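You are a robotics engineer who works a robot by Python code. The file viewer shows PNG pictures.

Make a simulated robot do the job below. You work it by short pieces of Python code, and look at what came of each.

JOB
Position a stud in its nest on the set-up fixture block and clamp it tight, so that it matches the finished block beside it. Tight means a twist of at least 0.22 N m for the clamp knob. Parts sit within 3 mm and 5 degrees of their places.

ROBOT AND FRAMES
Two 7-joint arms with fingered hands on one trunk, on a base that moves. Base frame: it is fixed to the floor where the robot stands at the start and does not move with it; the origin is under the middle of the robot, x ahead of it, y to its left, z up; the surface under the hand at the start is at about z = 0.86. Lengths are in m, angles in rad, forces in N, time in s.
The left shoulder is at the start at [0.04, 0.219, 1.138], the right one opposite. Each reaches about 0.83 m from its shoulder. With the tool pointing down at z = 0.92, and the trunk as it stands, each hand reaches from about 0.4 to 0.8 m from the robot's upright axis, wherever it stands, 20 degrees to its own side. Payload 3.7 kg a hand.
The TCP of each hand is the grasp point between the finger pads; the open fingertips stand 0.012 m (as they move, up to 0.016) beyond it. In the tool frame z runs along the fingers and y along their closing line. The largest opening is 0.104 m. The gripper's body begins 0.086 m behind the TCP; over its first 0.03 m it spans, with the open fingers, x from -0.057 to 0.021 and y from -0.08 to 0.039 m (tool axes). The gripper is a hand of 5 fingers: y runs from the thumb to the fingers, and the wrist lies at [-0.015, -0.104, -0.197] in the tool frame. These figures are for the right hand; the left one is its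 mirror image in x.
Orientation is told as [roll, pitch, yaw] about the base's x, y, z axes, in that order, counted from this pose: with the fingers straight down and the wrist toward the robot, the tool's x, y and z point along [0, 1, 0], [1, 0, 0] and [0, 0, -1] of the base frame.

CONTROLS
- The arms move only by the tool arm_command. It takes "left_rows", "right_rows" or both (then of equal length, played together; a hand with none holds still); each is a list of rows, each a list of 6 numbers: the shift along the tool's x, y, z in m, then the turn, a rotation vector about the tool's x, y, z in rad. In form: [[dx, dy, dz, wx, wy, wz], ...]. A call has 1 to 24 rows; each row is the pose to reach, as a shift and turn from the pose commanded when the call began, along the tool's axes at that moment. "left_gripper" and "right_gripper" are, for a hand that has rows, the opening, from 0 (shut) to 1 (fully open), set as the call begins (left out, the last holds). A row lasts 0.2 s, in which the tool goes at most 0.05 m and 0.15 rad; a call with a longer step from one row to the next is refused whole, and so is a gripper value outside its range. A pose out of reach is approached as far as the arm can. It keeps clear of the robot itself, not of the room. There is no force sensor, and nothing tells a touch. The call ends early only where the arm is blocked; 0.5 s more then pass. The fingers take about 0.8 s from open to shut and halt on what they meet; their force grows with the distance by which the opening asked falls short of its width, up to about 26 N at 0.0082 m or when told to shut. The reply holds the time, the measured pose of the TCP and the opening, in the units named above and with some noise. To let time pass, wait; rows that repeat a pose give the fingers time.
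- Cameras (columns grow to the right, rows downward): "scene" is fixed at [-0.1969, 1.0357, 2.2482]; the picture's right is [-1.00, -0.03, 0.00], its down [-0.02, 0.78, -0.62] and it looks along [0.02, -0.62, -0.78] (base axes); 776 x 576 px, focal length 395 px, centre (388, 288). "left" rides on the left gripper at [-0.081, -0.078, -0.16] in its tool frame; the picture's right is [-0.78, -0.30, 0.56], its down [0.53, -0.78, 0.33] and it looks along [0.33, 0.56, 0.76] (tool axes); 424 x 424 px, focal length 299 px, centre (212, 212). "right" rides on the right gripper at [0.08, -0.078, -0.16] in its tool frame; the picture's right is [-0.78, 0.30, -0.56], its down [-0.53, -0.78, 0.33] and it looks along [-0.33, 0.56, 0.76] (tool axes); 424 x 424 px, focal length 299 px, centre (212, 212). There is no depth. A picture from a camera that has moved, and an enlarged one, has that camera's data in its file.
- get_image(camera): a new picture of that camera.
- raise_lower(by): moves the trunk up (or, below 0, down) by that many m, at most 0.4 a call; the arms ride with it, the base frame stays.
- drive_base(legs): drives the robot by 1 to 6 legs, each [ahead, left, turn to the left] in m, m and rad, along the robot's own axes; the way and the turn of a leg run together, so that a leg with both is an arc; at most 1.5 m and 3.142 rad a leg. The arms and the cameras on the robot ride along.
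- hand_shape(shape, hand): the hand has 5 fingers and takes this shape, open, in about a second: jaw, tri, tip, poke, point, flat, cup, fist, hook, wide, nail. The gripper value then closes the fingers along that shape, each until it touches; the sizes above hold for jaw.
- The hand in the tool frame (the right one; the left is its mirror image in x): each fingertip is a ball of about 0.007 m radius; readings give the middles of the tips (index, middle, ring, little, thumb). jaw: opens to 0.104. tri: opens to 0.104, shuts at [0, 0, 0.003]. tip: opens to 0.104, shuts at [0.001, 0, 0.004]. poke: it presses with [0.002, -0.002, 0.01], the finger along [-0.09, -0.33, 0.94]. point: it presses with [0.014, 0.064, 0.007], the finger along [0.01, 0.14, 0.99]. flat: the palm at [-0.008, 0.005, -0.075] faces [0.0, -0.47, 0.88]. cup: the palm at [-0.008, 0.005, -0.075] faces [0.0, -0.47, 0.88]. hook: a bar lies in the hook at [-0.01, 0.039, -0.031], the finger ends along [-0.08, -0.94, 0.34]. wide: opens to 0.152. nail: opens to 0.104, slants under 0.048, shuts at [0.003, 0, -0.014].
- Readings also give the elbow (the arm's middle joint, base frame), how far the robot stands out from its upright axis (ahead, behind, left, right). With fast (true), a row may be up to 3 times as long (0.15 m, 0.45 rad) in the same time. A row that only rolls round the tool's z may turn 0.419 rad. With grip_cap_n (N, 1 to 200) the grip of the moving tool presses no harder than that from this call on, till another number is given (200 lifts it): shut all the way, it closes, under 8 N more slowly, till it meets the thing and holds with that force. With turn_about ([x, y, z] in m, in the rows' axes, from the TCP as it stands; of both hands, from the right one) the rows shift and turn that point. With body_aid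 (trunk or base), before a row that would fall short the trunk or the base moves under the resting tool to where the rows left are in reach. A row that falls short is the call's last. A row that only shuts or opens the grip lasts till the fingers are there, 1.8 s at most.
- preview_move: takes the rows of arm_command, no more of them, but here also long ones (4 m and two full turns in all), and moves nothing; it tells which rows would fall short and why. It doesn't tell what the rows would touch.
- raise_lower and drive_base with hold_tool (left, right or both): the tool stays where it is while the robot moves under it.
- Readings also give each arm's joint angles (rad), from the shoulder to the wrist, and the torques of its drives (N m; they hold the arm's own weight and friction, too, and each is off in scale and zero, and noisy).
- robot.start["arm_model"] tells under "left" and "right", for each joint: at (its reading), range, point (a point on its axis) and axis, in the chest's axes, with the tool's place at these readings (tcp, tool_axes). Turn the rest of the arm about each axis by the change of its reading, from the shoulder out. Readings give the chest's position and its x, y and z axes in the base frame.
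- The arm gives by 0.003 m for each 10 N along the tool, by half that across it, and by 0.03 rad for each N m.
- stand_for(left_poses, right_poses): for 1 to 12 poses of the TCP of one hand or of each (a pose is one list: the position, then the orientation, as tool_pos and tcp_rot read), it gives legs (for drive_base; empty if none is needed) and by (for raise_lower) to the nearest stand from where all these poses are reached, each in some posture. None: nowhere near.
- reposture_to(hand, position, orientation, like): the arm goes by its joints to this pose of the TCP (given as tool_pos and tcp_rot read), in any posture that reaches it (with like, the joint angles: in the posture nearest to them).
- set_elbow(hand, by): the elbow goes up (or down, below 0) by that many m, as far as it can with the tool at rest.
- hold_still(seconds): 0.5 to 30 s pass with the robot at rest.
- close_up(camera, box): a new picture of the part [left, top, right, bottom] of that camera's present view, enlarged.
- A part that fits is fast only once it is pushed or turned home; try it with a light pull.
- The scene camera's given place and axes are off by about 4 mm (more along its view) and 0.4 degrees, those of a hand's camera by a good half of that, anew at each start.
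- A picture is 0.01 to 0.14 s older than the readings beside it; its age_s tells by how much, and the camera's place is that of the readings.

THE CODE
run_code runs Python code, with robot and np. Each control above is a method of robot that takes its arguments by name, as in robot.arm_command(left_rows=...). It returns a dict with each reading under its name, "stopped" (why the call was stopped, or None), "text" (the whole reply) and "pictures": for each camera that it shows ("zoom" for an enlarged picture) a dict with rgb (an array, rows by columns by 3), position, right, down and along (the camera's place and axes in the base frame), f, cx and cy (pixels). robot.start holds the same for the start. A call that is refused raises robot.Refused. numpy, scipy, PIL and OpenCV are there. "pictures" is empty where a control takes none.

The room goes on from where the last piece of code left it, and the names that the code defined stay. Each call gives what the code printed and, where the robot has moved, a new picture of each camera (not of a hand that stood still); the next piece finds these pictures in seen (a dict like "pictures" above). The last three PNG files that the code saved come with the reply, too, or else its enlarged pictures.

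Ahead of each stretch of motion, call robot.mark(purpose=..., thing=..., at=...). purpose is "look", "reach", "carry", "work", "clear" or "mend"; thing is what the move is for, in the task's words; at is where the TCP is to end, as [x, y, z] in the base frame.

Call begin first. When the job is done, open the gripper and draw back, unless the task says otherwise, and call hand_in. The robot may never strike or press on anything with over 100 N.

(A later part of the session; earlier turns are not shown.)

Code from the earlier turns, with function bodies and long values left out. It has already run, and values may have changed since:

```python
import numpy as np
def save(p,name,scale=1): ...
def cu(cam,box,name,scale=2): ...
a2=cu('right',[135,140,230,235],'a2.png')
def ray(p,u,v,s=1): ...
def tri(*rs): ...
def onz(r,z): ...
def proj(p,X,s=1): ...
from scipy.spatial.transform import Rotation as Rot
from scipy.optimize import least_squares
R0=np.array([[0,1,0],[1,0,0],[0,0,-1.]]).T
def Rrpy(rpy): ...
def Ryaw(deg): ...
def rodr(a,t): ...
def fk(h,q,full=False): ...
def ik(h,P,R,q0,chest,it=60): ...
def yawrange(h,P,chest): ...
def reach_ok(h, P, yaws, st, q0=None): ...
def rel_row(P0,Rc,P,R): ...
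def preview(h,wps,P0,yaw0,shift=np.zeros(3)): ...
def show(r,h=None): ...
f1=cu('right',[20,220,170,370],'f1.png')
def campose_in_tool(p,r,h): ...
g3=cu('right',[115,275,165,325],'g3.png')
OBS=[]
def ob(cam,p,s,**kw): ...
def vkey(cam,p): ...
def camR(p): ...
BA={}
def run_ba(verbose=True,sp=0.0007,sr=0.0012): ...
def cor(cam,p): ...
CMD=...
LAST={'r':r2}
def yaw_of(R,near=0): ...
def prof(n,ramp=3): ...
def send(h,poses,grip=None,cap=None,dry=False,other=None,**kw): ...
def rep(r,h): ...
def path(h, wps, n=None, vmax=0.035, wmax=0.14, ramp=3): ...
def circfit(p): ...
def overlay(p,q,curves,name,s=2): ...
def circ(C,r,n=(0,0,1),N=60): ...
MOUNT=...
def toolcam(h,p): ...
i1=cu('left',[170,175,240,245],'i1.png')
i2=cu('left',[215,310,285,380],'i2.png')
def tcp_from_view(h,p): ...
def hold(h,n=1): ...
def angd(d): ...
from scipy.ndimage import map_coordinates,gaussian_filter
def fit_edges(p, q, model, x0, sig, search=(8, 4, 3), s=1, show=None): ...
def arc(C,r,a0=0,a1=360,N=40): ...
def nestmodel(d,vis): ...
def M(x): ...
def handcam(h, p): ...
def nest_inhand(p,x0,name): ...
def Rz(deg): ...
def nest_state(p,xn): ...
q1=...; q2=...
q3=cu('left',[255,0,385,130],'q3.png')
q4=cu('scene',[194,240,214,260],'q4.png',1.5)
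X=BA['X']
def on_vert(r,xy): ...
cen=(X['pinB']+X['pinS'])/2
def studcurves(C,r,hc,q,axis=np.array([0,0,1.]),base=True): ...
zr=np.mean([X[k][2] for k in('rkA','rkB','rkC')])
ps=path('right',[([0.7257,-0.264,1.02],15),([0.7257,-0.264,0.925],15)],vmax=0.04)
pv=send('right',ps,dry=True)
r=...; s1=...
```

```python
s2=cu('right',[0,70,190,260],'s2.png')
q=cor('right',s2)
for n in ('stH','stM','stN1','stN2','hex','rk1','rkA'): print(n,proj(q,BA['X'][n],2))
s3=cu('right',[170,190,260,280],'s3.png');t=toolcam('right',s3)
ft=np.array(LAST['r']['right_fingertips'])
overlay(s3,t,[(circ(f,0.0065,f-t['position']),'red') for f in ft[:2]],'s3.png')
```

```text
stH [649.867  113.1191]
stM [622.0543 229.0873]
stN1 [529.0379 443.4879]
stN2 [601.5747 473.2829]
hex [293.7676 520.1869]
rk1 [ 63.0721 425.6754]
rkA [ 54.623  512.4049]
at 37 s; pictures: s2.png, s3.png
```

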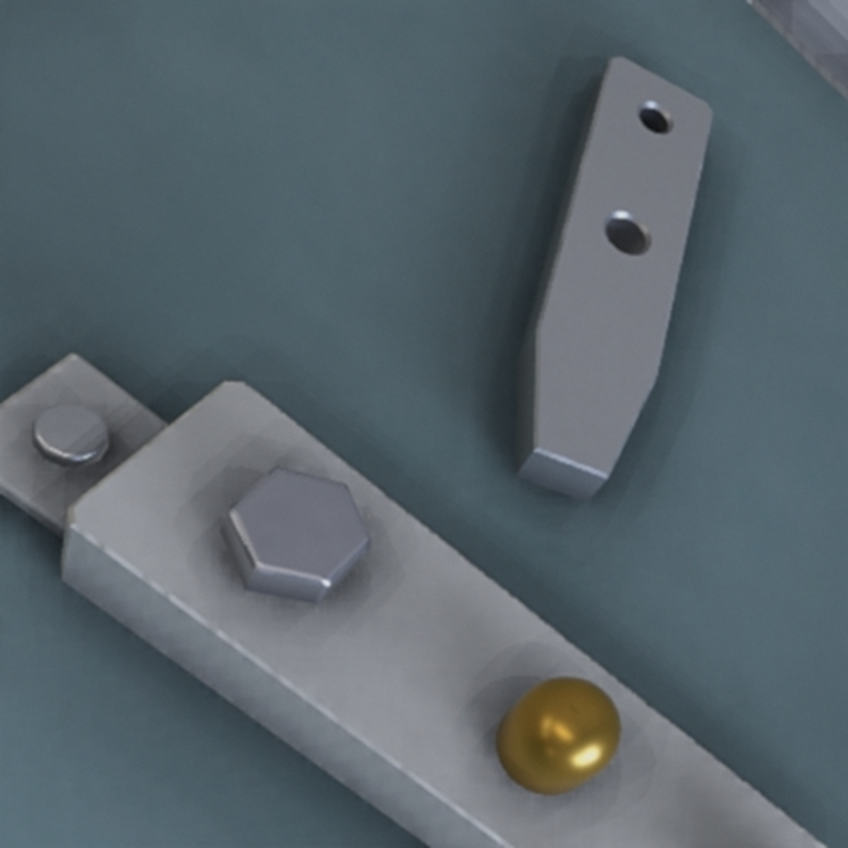

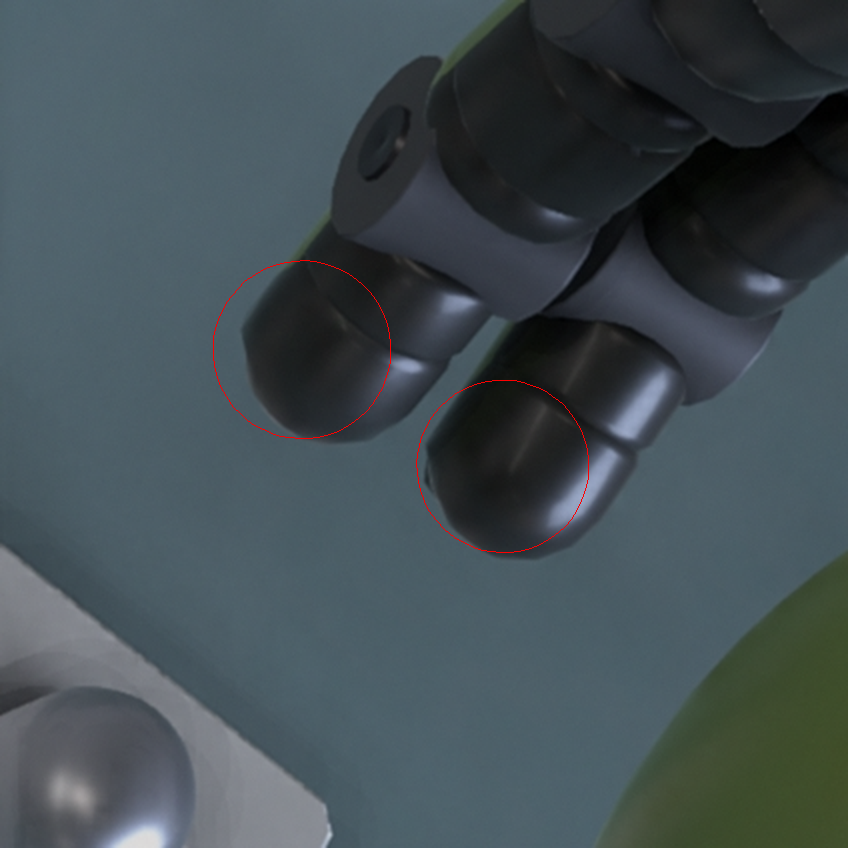

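```python
import inspect
TIPS=[('right',s3,333,353,2,[0.0092,0.0252,0.0042]),('right',s3,515,472,2,[-0.0096,0.0263,0.0042]),
      ('left',i1,547,395,2,[-0.0095,0.0455,0.0038]),('left',i1,316,548,2,[0.0095,0.0464,0.0038]),('left',i2,462,418,2,[-0.0008,-0.0473,0.003])]
def run_ba(verbose=True,sp=0.0007,sr=0.0012):
    views={};rays={}
    for cam,p,n,u,v,s in OBS:
        views.setdefault(vkey(cam,p),(cam,p));rays.setdefault(n,{}).setdefault(vkey(cam,p),ray(p,u,v,s))
    vk=list(views);names=[n for n in rays if len(rays[n])>=2]
    X0=np.array([BA['X'][n] if n in BA['X'] else tri(*rays[n].values())[0] for n in names])
    cams=['left','right','scene'];nv=len(vk)
    obs=[o for o in OBS if o[2] in names]
    vi=np.array([vk.index(vkey(o[0],o[1])) for o in obs]);pi=np.array([names.index(o[2]) for o in obs])
    uv=np.array([[(o[3]/o[5]-o[1]['cx'])/o[1]['f'],(o[4]/o[5]-o[1]['cy'])/o[1]['f']] for o in obs]);w=np.array([o[1]['f']*o[5]/2.5 for o in obs])
    Rv=np.array([camR(views[k][1]) for k in vk]);Pv=np.array([views[k][1]['position'] for k in vk]);ci=np.array([cams.index(views[k][0]) for k in vk])
    def poses(x):
        he=x[:18].reshape(3,6);dv=x[18:18+6*nv].reshape(nv,6);d=he[ci]+dv
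        return Pv+np.einsum('nij,nj->ni',Rv,d[:,:3]),Rv@Rot.from_rotvec(d[:,3:]).as_matrix(),he,dv
    sig_he=np.array([[.0025]*3+[.004]*3]*2+[[.004,.004,.008,.007,.007,.007]])
    sig_v=np.array([[sp]*3+[sr]*3 if c<2 else [1e-5]*6 for c in ci])
    th=np.array([cams.index(t[0]) for t in TIPS]);tc=np.array([MOUNT[t[0]][1].T@(np.array(t[5])-MOUNT[t[0]][0]) for t in TIPS])
    tuv=np.array([[(t[2]/t[4]-t[1]['cx'])/t[1]['f'],(t[3]/t[4]-t[1]['cy'])/t[1]['f']] for t in TIPS])
    def res(x):
        P,R,he,dv=poses(x);X=x[18+6*nv:].reshape(-1,3)
        c=np.einsum('nji,nj->ni',R[vi],X[pi]-P[vi])
        e=(c[:,:2]/c[:,2:]-uv)*w[:,None]
        c2_=Rot.from_rotvec(-he[th,3:]).apply(tc-he[th,:3]);e2=(c2_[:,:2]/c2_[:,2:]-tuv)*0.2/0.0008
        return np.r_[e.ravel(),(he/sig_he).ravel(),(dv/sig_v).ravel(),e2.ravel()]
    x0=np.r_[np.concatenate([BA['he'][c] for c in cams]),np.concatenate([BA['dv'].get(k,np.zeros(6)) for k in vk]),X0.ravel()]
    s=least_squares(res,x0,x_scale=1e-3,loss='soft_l1',f_scale=2.0)
    P,R,he,dv=poses(s.x);X=s.x[18+6*nv:].reshape(-1,3)
    sd=np.sqrt(np.diag(np.linalg.inv(s.jac.T@s.jac)))
    BA.update(X=dict(zip(names,X)),he=dict(zip(cams,he)),view={k:(P[i],R[i]) for i,k in enumerate(vk)},dv={k:dv[i] for i,k in enumerate(vk)},sd=dict(zip(names,sd[18+6*nv:].reshape(-1,3))))
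    rr=res(s.x);e=rr[:2*len(obs)].reshape(-1,2)*2.5
    print('rms px',np.sqrt((e**2).mean()).round(2),'tips mm',(rr[-2*len(TIPS):]*0.8).round(1))
    for o,ee in zip(obs,e):
        if np.linalg.norm(ee)>5: print('  outlier',o[0],o[2],o[3],o[4],ee.round(1))
    for i,c in enumerate(cams[:2]): print(c,he[i])
    for n in (names if verbose is True else verbose): print(n,BA['X'][n],BA['sd'][n])
ob('right',s2,2,stH=(655,117),stM=(628,233),stN1=(536,449),stN2=(608,477),hex=(300,525),rk1=(71,432),rkA=(70,520))
ob('right',s1,2,rkC=(453,466))
run_ba(verbose=['rkA','rkB','rkC','hex','N','pinB','pinS','post'])
X=BA['X'];zr=np.mean([X[k][2] for k in('rkA','rkB','rkC')]);print('rack top',zr)
q=cor('right',s1)
xs=fit_edges(s1,q,lambda x:studcurves(np.array([x[0],x[1],zr]),x[2],x[3],q),[0.7257,-0.264,0.008,0.008],[.003]*4,search=(12,6,4),show='s1.png');print(xs)
Pv,Rv=tcp_from_view('right',s1);print('tcp by view',Pv,'off',Pv-CMD['right'][0])
```

```text
rms px 0.85 tips mm [-0.9  0.1  0.3 -0.1  0.3  0.2 -0.5  0.3 -0.2  0.1]
  outlier right rkA 145 343 [ 4.1 -5. ]
left [-0.0026  0.0006  0.0022  0.0034 -0.0048  0.0004]
right [-0.0007  0.001   0.0002 -0.0037  0.0023 -0.0005]
rkA [ 0.6939 -0.1481  0.8825] [0.0007 0.0006 0.0011]
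rkB [ 0.7123 -0.2888  0.8823] [0.0011 0.0011 0.0018]
rkC [ 0.7443 -0.2851  0.8818] [0.0012 0.0011 0.002 ]
hex [ 0.713  -0.1684  0.8915] [0.0007 0.0006 0.0012]
N [0.5986 0.0241 0.9228] [0.0008 0.0013 0.0022]
pinB [0.5962 0.044  0.9097] [0.0005 0.0005 0.001 ]
pinS [0.6014 0.0015 0.9094] [0.0004 0.0004 0.0009]
post [ 0.6043 -0.0227  0.9574] [0.0004 0.0004 0.0009]
rack top 0.882239433630145
edge fit med px 0.29 n 60
[ 0.7254 -0.2641  0.0081  0.009 ]
tcp by view [ 0.7256 -0.2642  0.9272] off [-0.0001 -0.0002  0.0022]
at 37 s; pictures: s1.png
```

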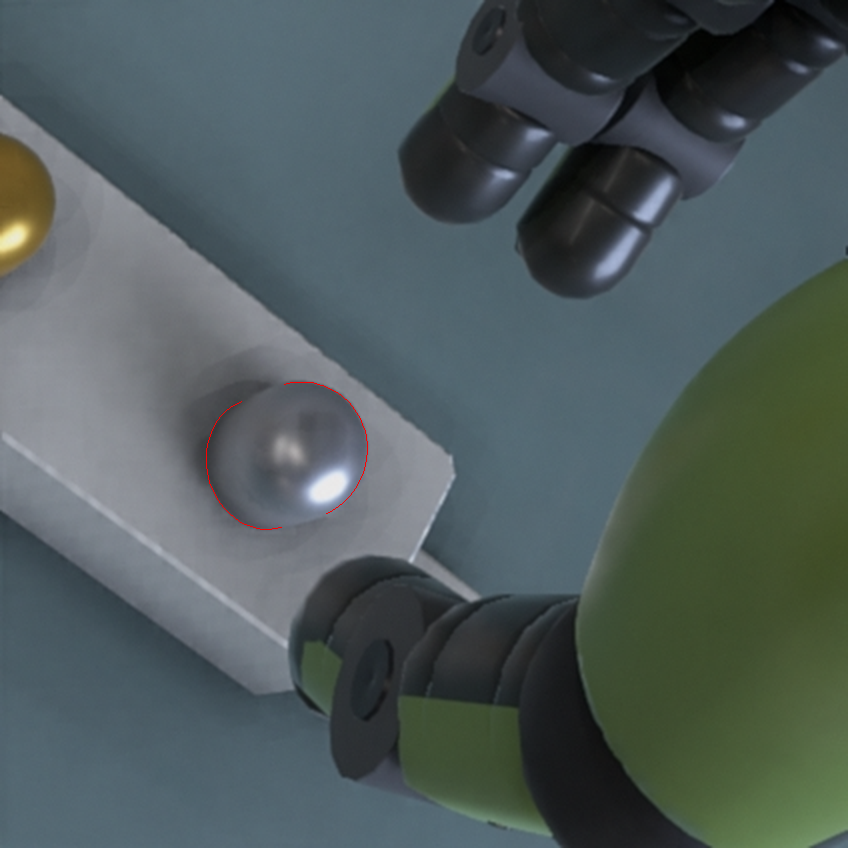

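```python
tgt=np.array([0.7255,-0.2640,0.8935])-np.array([-0.0003,-0.0002,0.0018])
r=send('right',path('right',[(tgt,15)],n=4));print(r['right_joint torques'],r['right_fingertips'])
t1=cu('right',[150,200,270,320],'t1.png');q=handcam('right',t1)
xs=fit_edges(t1,q,lambda x:studcurves(x[:3],0.0081,0.0085,q),[0,0,-0.011],[.003]*3,search=(14,6,4),show='t1.png');print(xs)
```

```text
t=38.0 stop=None right pos [ 0.7263 -0.2648  0.8929] dP(mm) [ 0.5 -1.   1.2] dR(mrad) [-0.1  4.1  3.2] yaw 15.2 open 0.0377
[12.49, 2.09, 6.46, 0.43, -0.65, 0.57, -0.01] [[0.0092, 0.0252, 0.0042], [-0.0096, 0.0263, 0.0042], [-0.0253, -0.0071, -0.0554], [-0.0371, -0.008, -0.0605], [0.0, -0.027, 0.0025]]
edge fit med px 0.25 n 60
[ 0.0012 -0.0004 -0.0133]
at 38 s; pictures: scene, right, t1.png
```

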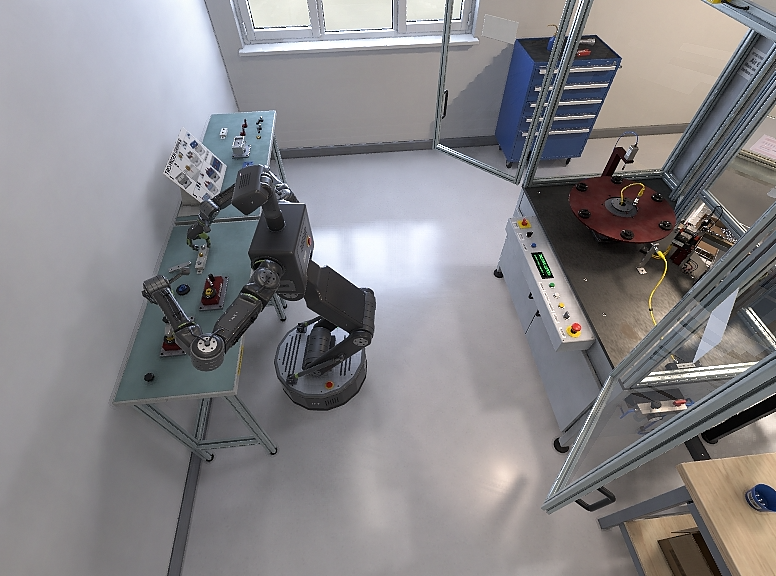

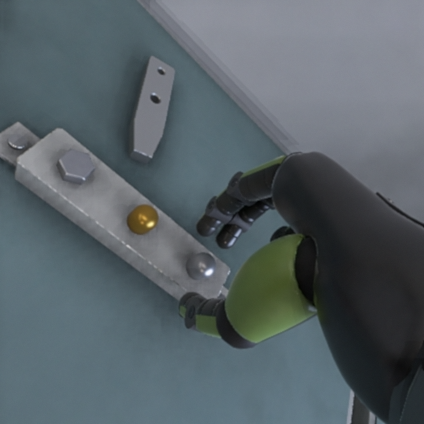

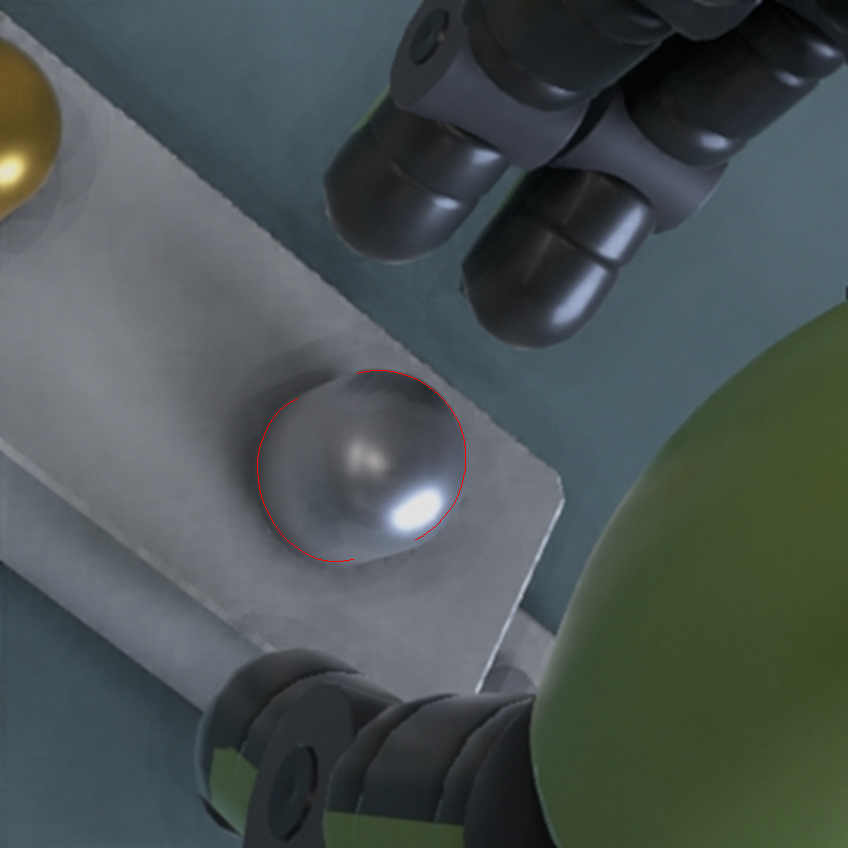

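```python
t2=cu('right',[0,45,190,235],'t2.png')
q=cor('right',t2)
for n in ('stH','stM','stN1','stN2','hex','rk1','rkA'): print(n,proj(q,BA['X'][n],2))
print(proj(cor('right',t1),BA['X']['rkC'],2))
```

```text
stH [729.1204 113.3329]
stM [702.8424 236.0317]
stN1 [608.8482 464.4385]
stN2 [687.4245 500.2182]
hex [355.7321 527.1018]
rk1 [ 88.5241 425.4014]
rkA [ 86.7929 515.5342]
[579.2816 485.3466]
at 38 s; pictures: t2.png
```

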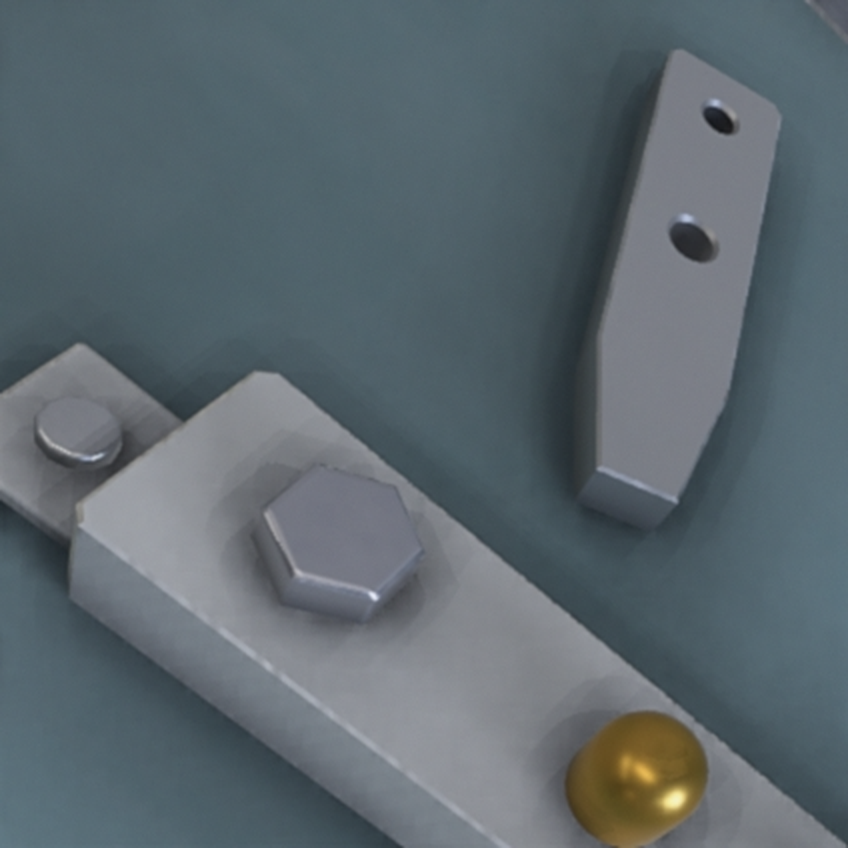

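```python
ob('right',t2,2,stH=(720,116),stM=(694,238),stN1=(598,467),stN2=(678,502),hex=(344,529),rk1=(78,428),rkA=(78,517))
ob('right',t1,2,rkC=(561,488))
run_ba(verbose=['rkA','rkC','stH','stM'])
Pv,Rv=tcp_from_view('right',t1);print('tcp by view',Pv,'off',Pv-CMD['right'][0])
zr=np.mean([BA['X'][k][2] for k in('rkA','rkB','rkC')]);hgt=Pv[2]-zr;print('height over rack',hgt)
if 0.0095<hgt<0.0130:
    dz=min(0,0.0110-hgt)
    r=send('right',[(CMD['right'][0]+[0,0,dz],CMD['right'][1])],grip=0,cap=8);print(r['right_joint torques'],r['right_fingertips'])
    u1=cu('right',[150,200,270,320],'u1.png')
    u2=cu('scene',[188,228,218,262],'u2.png',1.5)
```

```text
rms px 0.86 tips mm [-1.1  0.   0.2 -0.2  0.3  0.1 -0.6  0.3 -0.2  0.1]
  outlier right rkA 145 343 [ 4.7 -5.5]
left [-0.0025  0.0006  0.0025  0.0031 -0.005   0.0007]
right [-0.0003  0.0009  0.0002 -0.004   0.0014 -0.0003]
rkA [ 0.694 -0.148  0.882] [0.0006 0.0005 0.0011]
rkC [ 0.7444 -0.2852  0.8808] [0.0011 0.001  0.0018]
stH [ 0.8405 -0.1388  0.8725] [0.0009 0.0006 0.0012]
stM [ 0.8132 -0.1552  0.8722] [0.0009 0.0006 0.0012]
tcp by view [ 0.726  -0.2646  0.8925] off [ 0.0002 -0.0008  0.0008]
height over rack 0.010973299798203384
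t=39.9 stop=None right pos [ 0.7275 -0.2646  0.8938] dP(mm) [ 1.7 -0.8  2.1] dR(mrad) [1.  0.3 0.2] yaw 15.0 open 0.0165
[10.59, 1.71, 5.37, 0.62, -0.27, 0.32, -0.08] [[0.0087, 0.0175, 0.005], [-0.0085, 0.0121, 0.002], [-0.0239, -0.0071, -0.0608], [-0.0363, -0.0073, -0.067], [0.0013, -0.0129, 0.0025]]
at 40 s; pictures: scene, right, u1.png, u2.png
```

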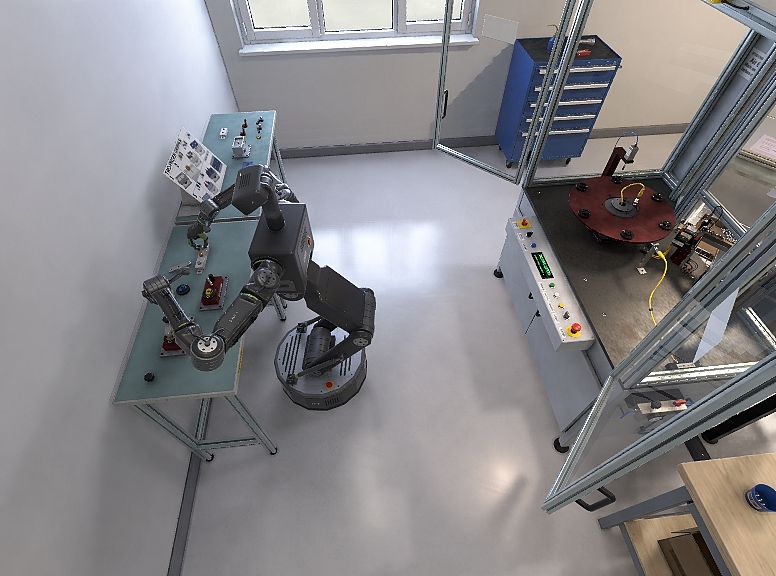

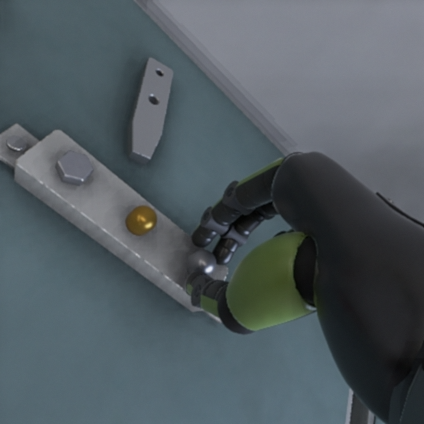

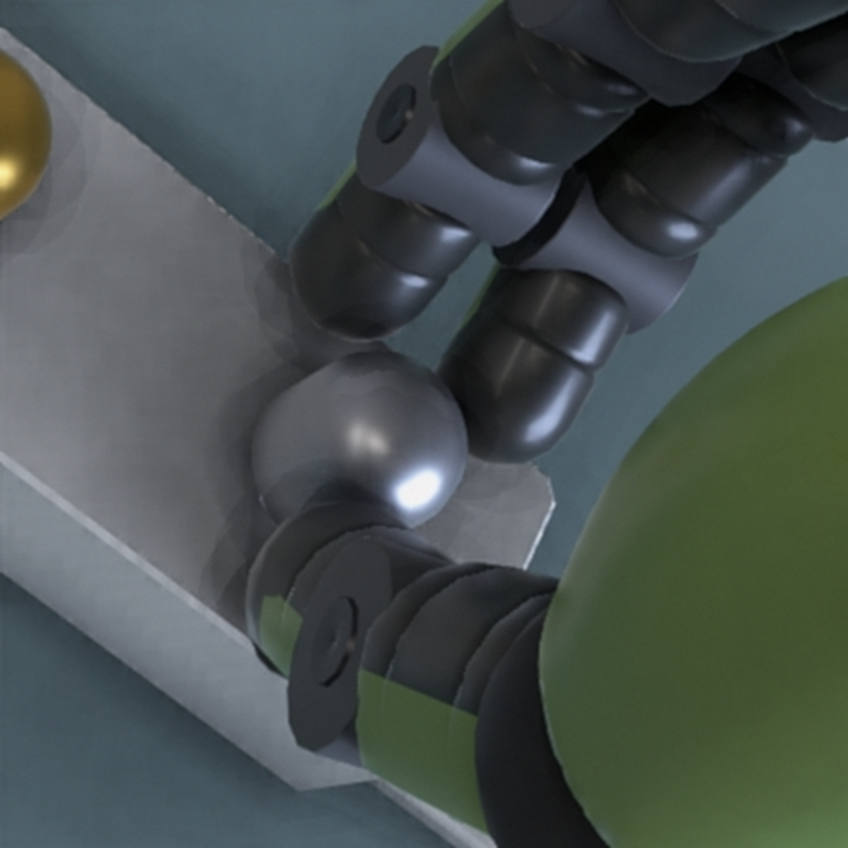

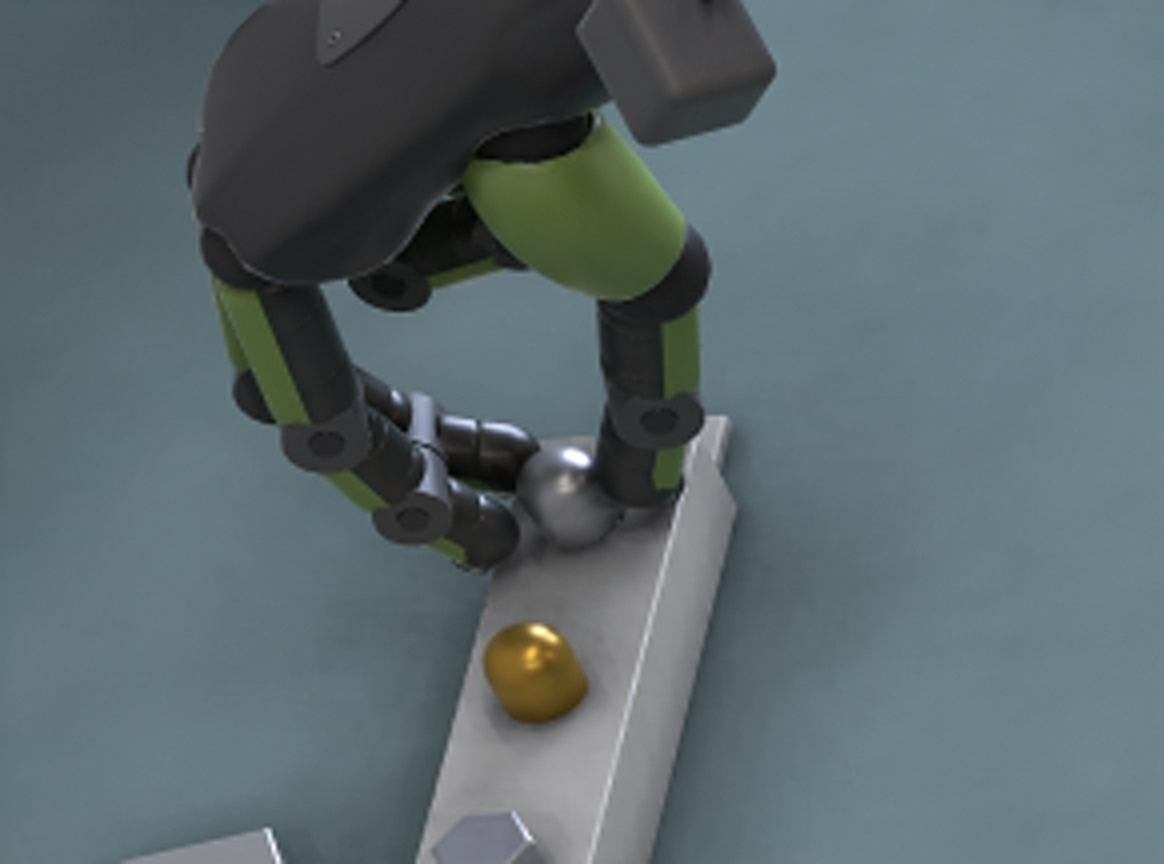

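```python
robot.mark(purpose='carry',thing='stud',at=[0.599,0.023,0.932])
P,R=CMD['right']
r=send('right',[(P+[0,0,0.0015],R),(P+[0,0,0.003],R),(P+[0,0,0.003],R)],grip=0,cap=8);print(r['right_joint torques'],r['right_fingertips'])
u1=cu('right',[150,200,270,320],'u1.png')
u2=cu('scene',[188,228,218,262],'u2.png',1.5)
```

```text
t=40.7 stop=None right pos [ 0.7275 -0.2651  0.8941] dP(mm) [ 1.7 -1.3 -0.6] dR(mrad) [-1.5  1.7 -0.8] yaw 15.0 open 0.0154
[13.93, 1.9, 7.34, 1.04, -0.51, 0.59, -0.05] [[0.0087, 0.0175, 0.005], [-0.0085, 0.0109, 0.0017], [-0.0243, -0.0051, -0.0654], [-0.037, -0.0056, -0.0706], [0.0006, -0.0128, 0.0019]]
at 41 s; pictures: scene, u1.png, u2.png
```

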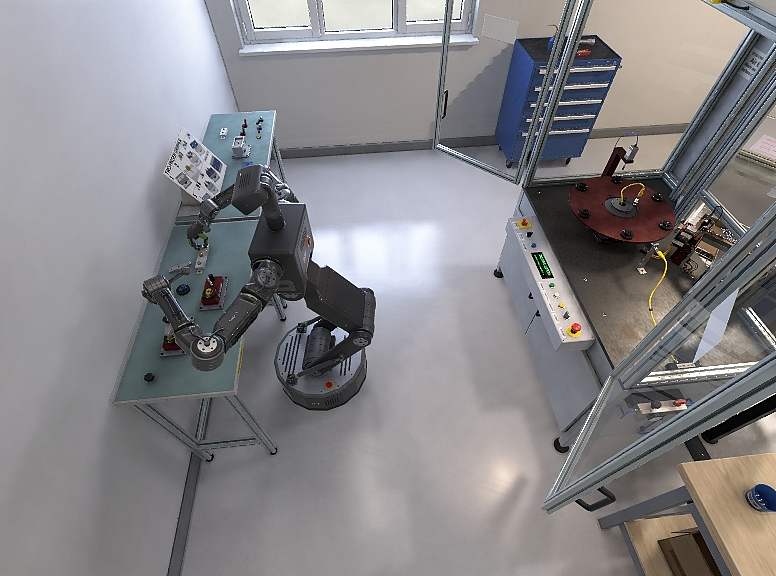

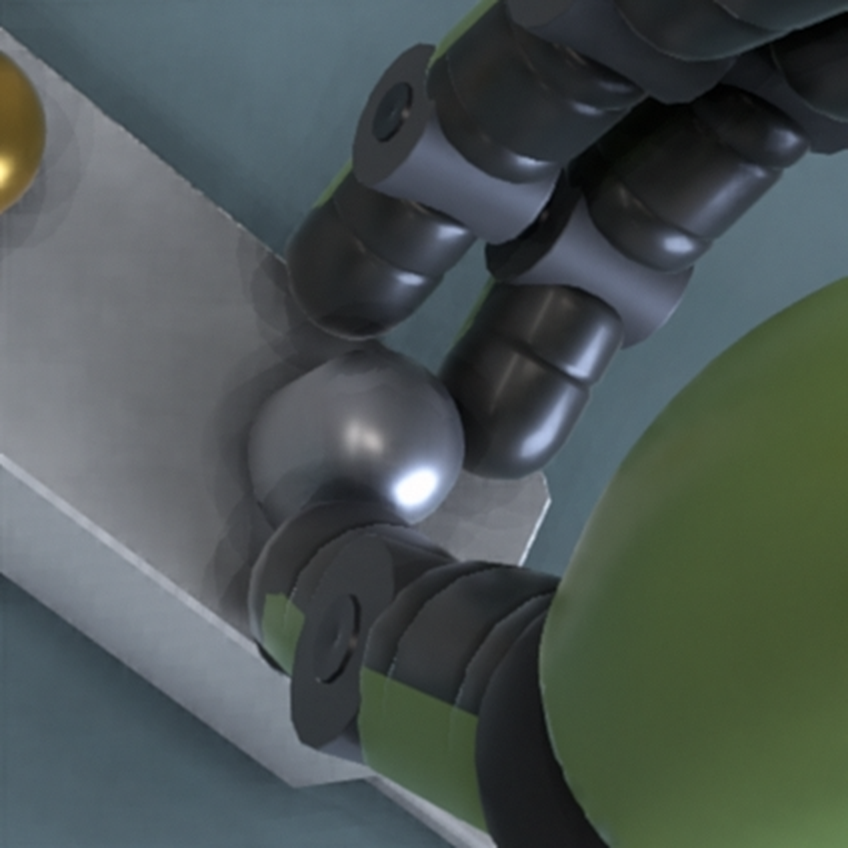

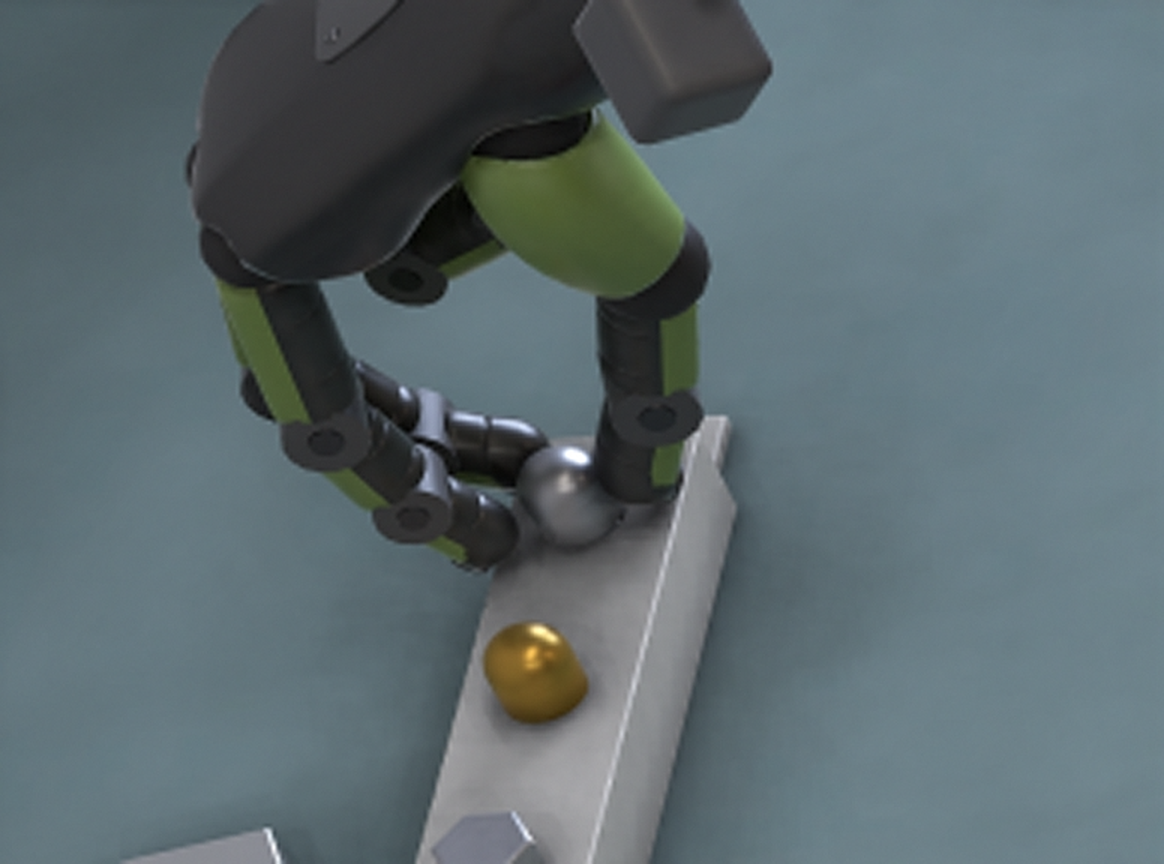

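```python
P,R=CMD['right']
r=send('right',[(P+[0,0,0.0025],R),(P+[0,0,0.0025],R)]);print(r['right_joint torques'],r['right_fingertips'])
u1=cu('right',[150,200,270,320],'u1.png')
u2=cu('scene',[188,228,218,262],'u2.png',1.5)
```

```text
t=41.4 stop=None right pos [ 0.7246 -0.2641  0.8993] dP(mm) [-1.2 -0.3  2.1] dR(mrad) [-1.  -0.3  1.2] yaw 15.1 open 0.0126
[13.3, 1.57, 6.54, 0.17, -0.39, 0.64, -0.05] [[0.0082, 0.0123, 0.0048], [-0.0093, 0.0113, 0.0027], [-0.0255, -0.0048, -0.0663], [-0.037, -0.0056, -0.0706], [0.0002, -0.0124, 0.0021]]
at 41 s; pictures: scene, right, u1.png, u2.png
```

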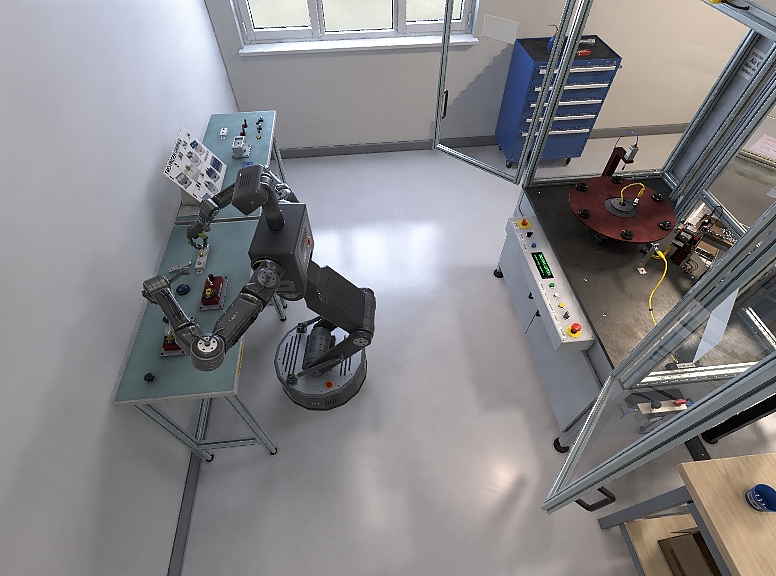

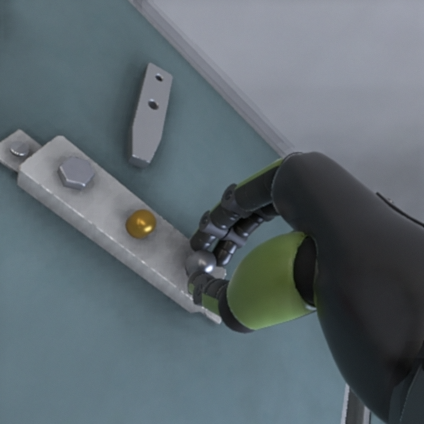

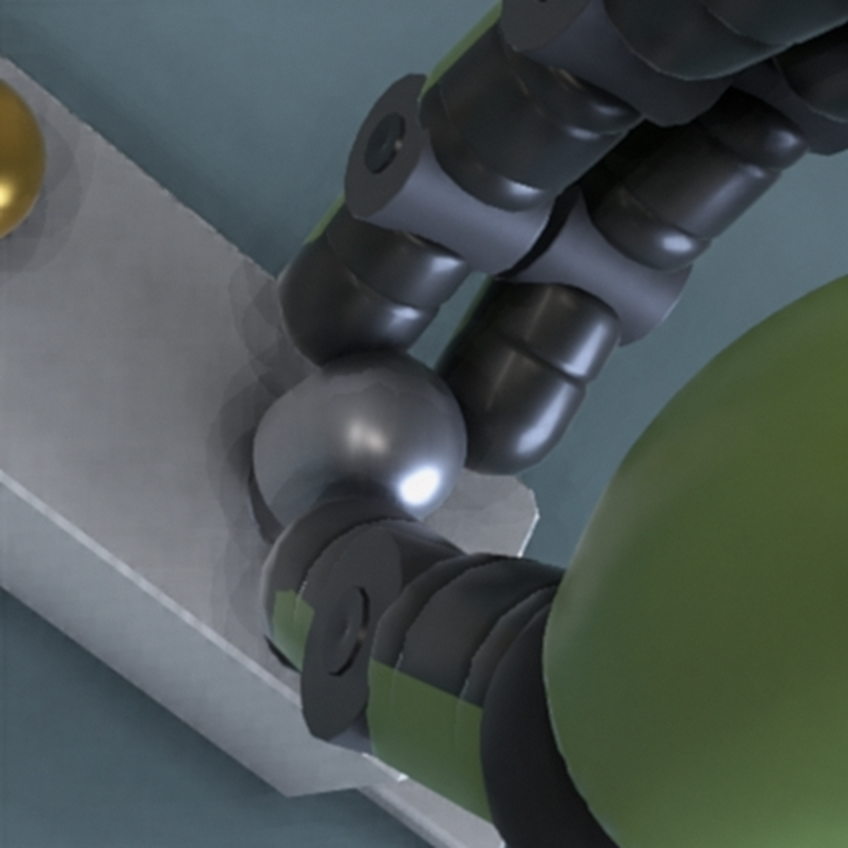

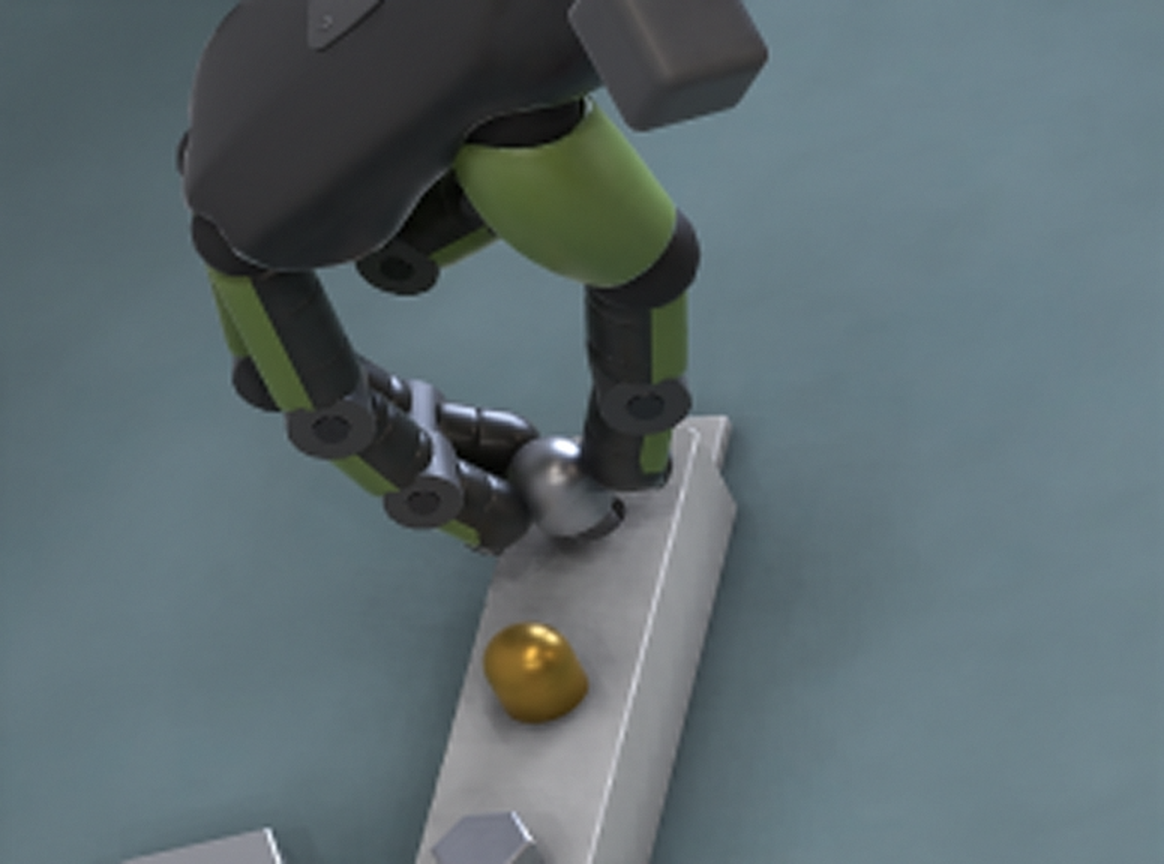

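```python
P,R=CMD['right']
r=send('right',[(P+[0,0,z],R) for z in (0.005,0.013,0.023,0.035,0.046,0.052)]);print(r['right_joint torques'],r['right_fingertips'])
v1=cu('right',[150,215,250,315],'v1.png')
v2=cu('scene',[185,226,215,260],'v2.png',1.5)
```

```text
t=43.0 stop=None right pos [ 0.7244 -0.2639  0.9498] dP(mm) [-1.4 -0.1  0.6] dR(mrad) [-1.  -0.3  1.2] yaw 15.1 open 0.0103
[13.11, 0.94, 6.77, -0.51, -0.51, 0.47, -0.01] [[0.0082, 0.0123, 0.0048], [-0.0093, 0.0113, 0.0027], [-0.0255, -0.0048, -0.0663], [-0.037, -0.0056, -0.0706], [-0.0007, -0.0133, 0.0034]]
at 43 s; pictures: scene, right, v1.png, v2.png
```

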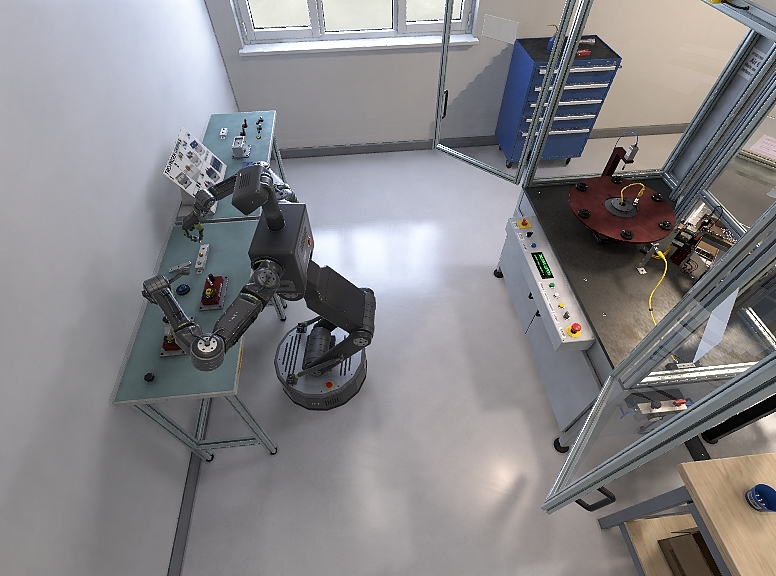

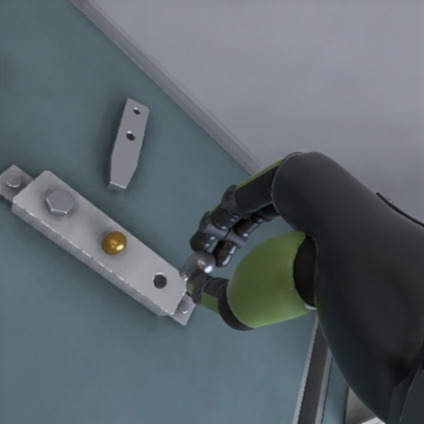

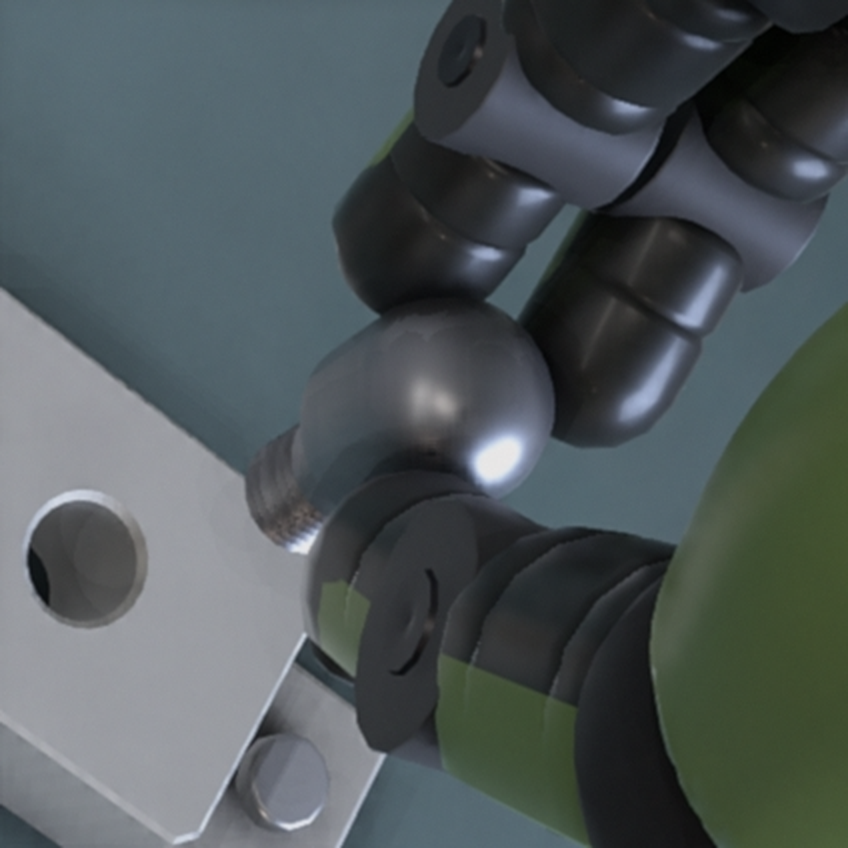

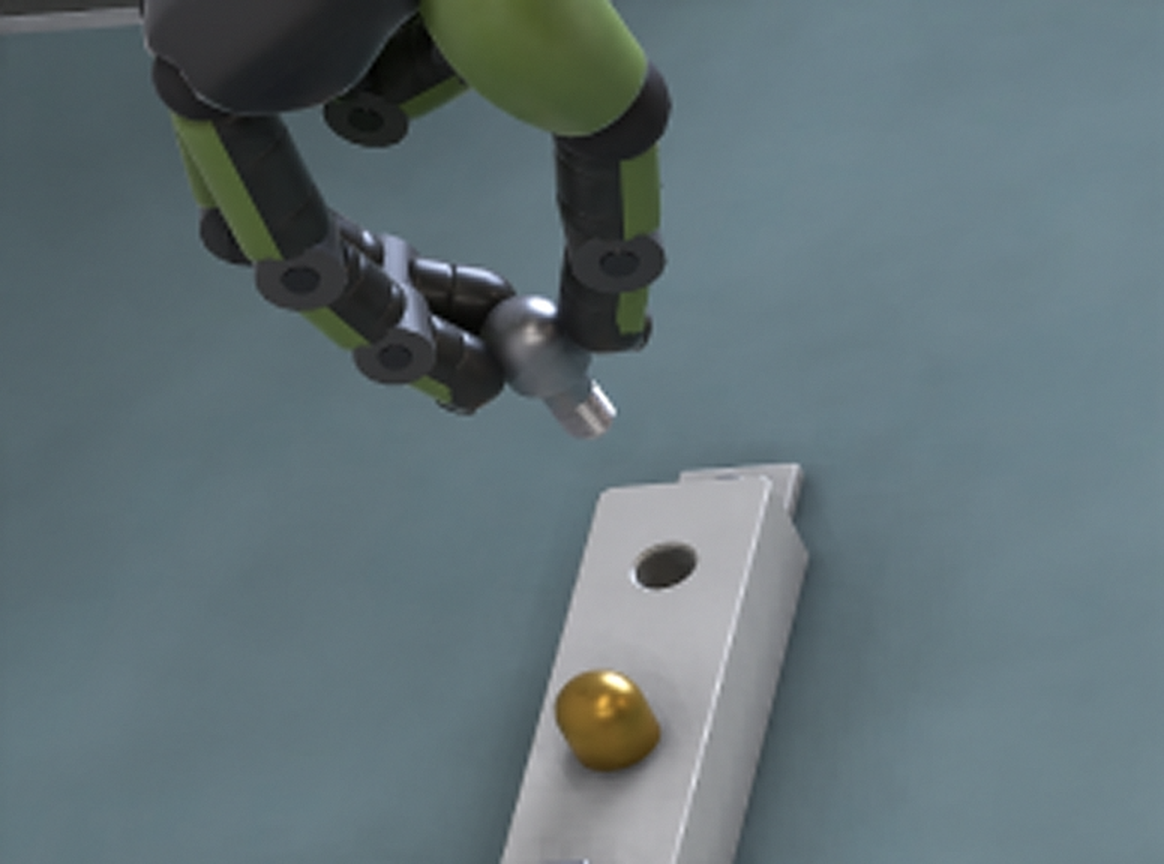

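```python
ob('right',v1,2,hole=(85,558),rk2=(284,779),rkB=(187,841));ob('scene',v2,1.5,hole=(664,565))
run_ba(verbose=['hole','rkB'])
def fit_multi(items,x0,sig,search=(10,5,3)):
    # items: (pic,q,model,name)
    x=np.array(x0,float);x0=x.copy()
    imgs=[np.log(gaussian_filter(p['rgb'].astype(float),(0.8,0.8,0))+12) for p,_,_,_ in items]
    def pr(q,Xs):
        v=Xs-q['position'];z=v@q['along'];return np.c_[q['cx']+q['f']*(v@q['right'])/z,q['cy']+q['f']*(v@q['down'])/z]
    for W in search:
        D=[]
        for (p,q,model,_),img in zip(items,imgs):
            cs=[pr(q,c) for c in model(x)];U=np.vstack(cs);T=np.vstack([np.gradient(c,axis=0) for c in cs]);T/=np.linalg.norm(T,axis=1)[:,None];N=np.c_[-T[:,1],T[:,0]]
            ts=np.arange(-W,W+0.01,0.25);S=U[:,None,:]+ts[None,:,None]*N[:,None,:]
            pf=np.stack([map_coordinates(img[:,:,k],[S[:,:,1]-0.5,S[:,:,0]-0.5],order=1,mode='nearest') for k in range(3)],-1)
            G=np.linalg.norm(np.gradient(pf,axis=1),axis=2)*np.exp(-0.5*(ts/(W*0.8))**2);k=G.argmax(1);E=S[np.arange(len(k)),k]
            w=((G.max(1)>0.004)&(k>0)&(k<len(ts)-1)&(U.min(1)>1)&(U[:,0]<p['rgb'].shape[1]-1)&(U[:,1]<p['rgb'].shape[0]-1)).astype(float);D.append((E,N,w))
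        f=lambda x:np.concatenate([w*((pr(q,np.vstack(m(x)))-E)*N).sum(1) for (p,q,m,_),(E,N,w) in zip(items,D)]+[(x-x0)/np.array(sig)])
        x=least_squares(f,x,x_scale=np.array(sig),loss='cauchy',f_scale=0.8).x
    for p,q,m,nm in items:
        if nm: overlay(p,q,[(c,'red') for c in m(x)],nm)
    return x
qa=cor('right',v1);qb=cor('scene',v2)
dome=tri(ray(qa,448,401,2),ray(qb,527,337,1.5));tip=tri(ray(qa,310,489,2),ray(qb,588,413,1.5));print(dome,tip)
Pv,Rv=tcp_from_view('right',v1);RH=Rv@R0.T;print(Pv)
print('dome H',RH.T@(dome[0]-Pv),'tip H',RH.T@(tip[0]-Pv))
def studfull(x,q,rs,L,dome_t=(-85,85),base_t=(-85,85),sides=(1,-1)):
    D=np.array(x[:3]);ax=np.array([x[3],x[4],1.]);ax/=np.linalg.norm(ax);hc=0.0082;r=0.008;C=D-hc*ax;T=C-L*ax
    v=q['position']-C;v/=np.linalg.norm(v);e1=v-ax*(v@ax);e1/=np.linalg.norm(e1);e2=np.cross(ax,e1);up=np.cross(v,e2);up*=np.sign(up@ax)
    def a(t,n=20): t=np.radians(np.linspace(t[0],t[1],n));return np.cos(t),np.sin(t)
    out=[];c,s=a(dome_t,30);out.append(D+r*(np.outer(c,up)+np.outer(s,e2)))
    if base_t: c,s=a(base_t);out.append(C+r*(np.outer(c,e1)+np.outer(s,e2)))
    c,s=a((-70,70));out.append(T+0.0008*ax+rs*(np.outer(c,e1)+np.outer(s,e2)))
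    for sg in sides: out.append(T+sg*rs*e2+np.outer(np.linspace(0.001,0.006,8),ax))
    return out
ax=dome[0]-tip[0];L0=np.linalg.norm(ax)-0.0082;ax/=ax[2];print(ax,L0)
xs=fit_multi([(v1,qa,lambda x:studfull(x,qa,x[5],x[6],dome_t=(-70,70),base_t=(-85,-20),sides=(-1,)),'v1.png'),(v2,qb,lambda x:studfull(x,qb,x[5],x[6],dome_t=(-60,60)),'v2.png')],np.r_[dome[0],ax[:2],0.0047,L0],[.002]*3+[.1,.1,.0005,.003],search=(6,4,3));print(xs)
```

```text
rms px 0.87 tips mm [-1.2 -0.   0.1 -0.2  0.3  0.1 -0.6  0.3 -0.2  0.2]
  outlier right rkA 145 343 [ 4.8 -5.5]
left [-0.0025  0.0006  0.0026  0.0029 -0.005   0.0006]
right [-0.0001  0.001   0.0003 -0.004   0.0011 -0.0002]
hole [ 0.7256 -0.2639  0.882 ] [0.001  0.0008 0.0017]
rkB [ 0.7127 -0.2891  0.8812] [0.0009 0.0009 0.0016]
(array([ 0.7279, -0.263 ,  0.9463]), [0.00010800443107325244, 0.00010800443107314981]) (array([ 0.7259, -0.2654,  0.9233]), [0.0004166986149888129, 0.0004166986149887371])
[ 0.7253 -0.264   0.9517]
dome H [ 0.0028  0.0002 -0.0053] tip H [ 0.0002 -0.0014 -0.0284]
[0.0893 0.1017 1.    ] 0.015074302264193968
[ 0.7287 -0.2636  0.9455  0.154   0.0509  0.0048  0.0135]
at 43 s; pictures: v1.png, v2.png
```

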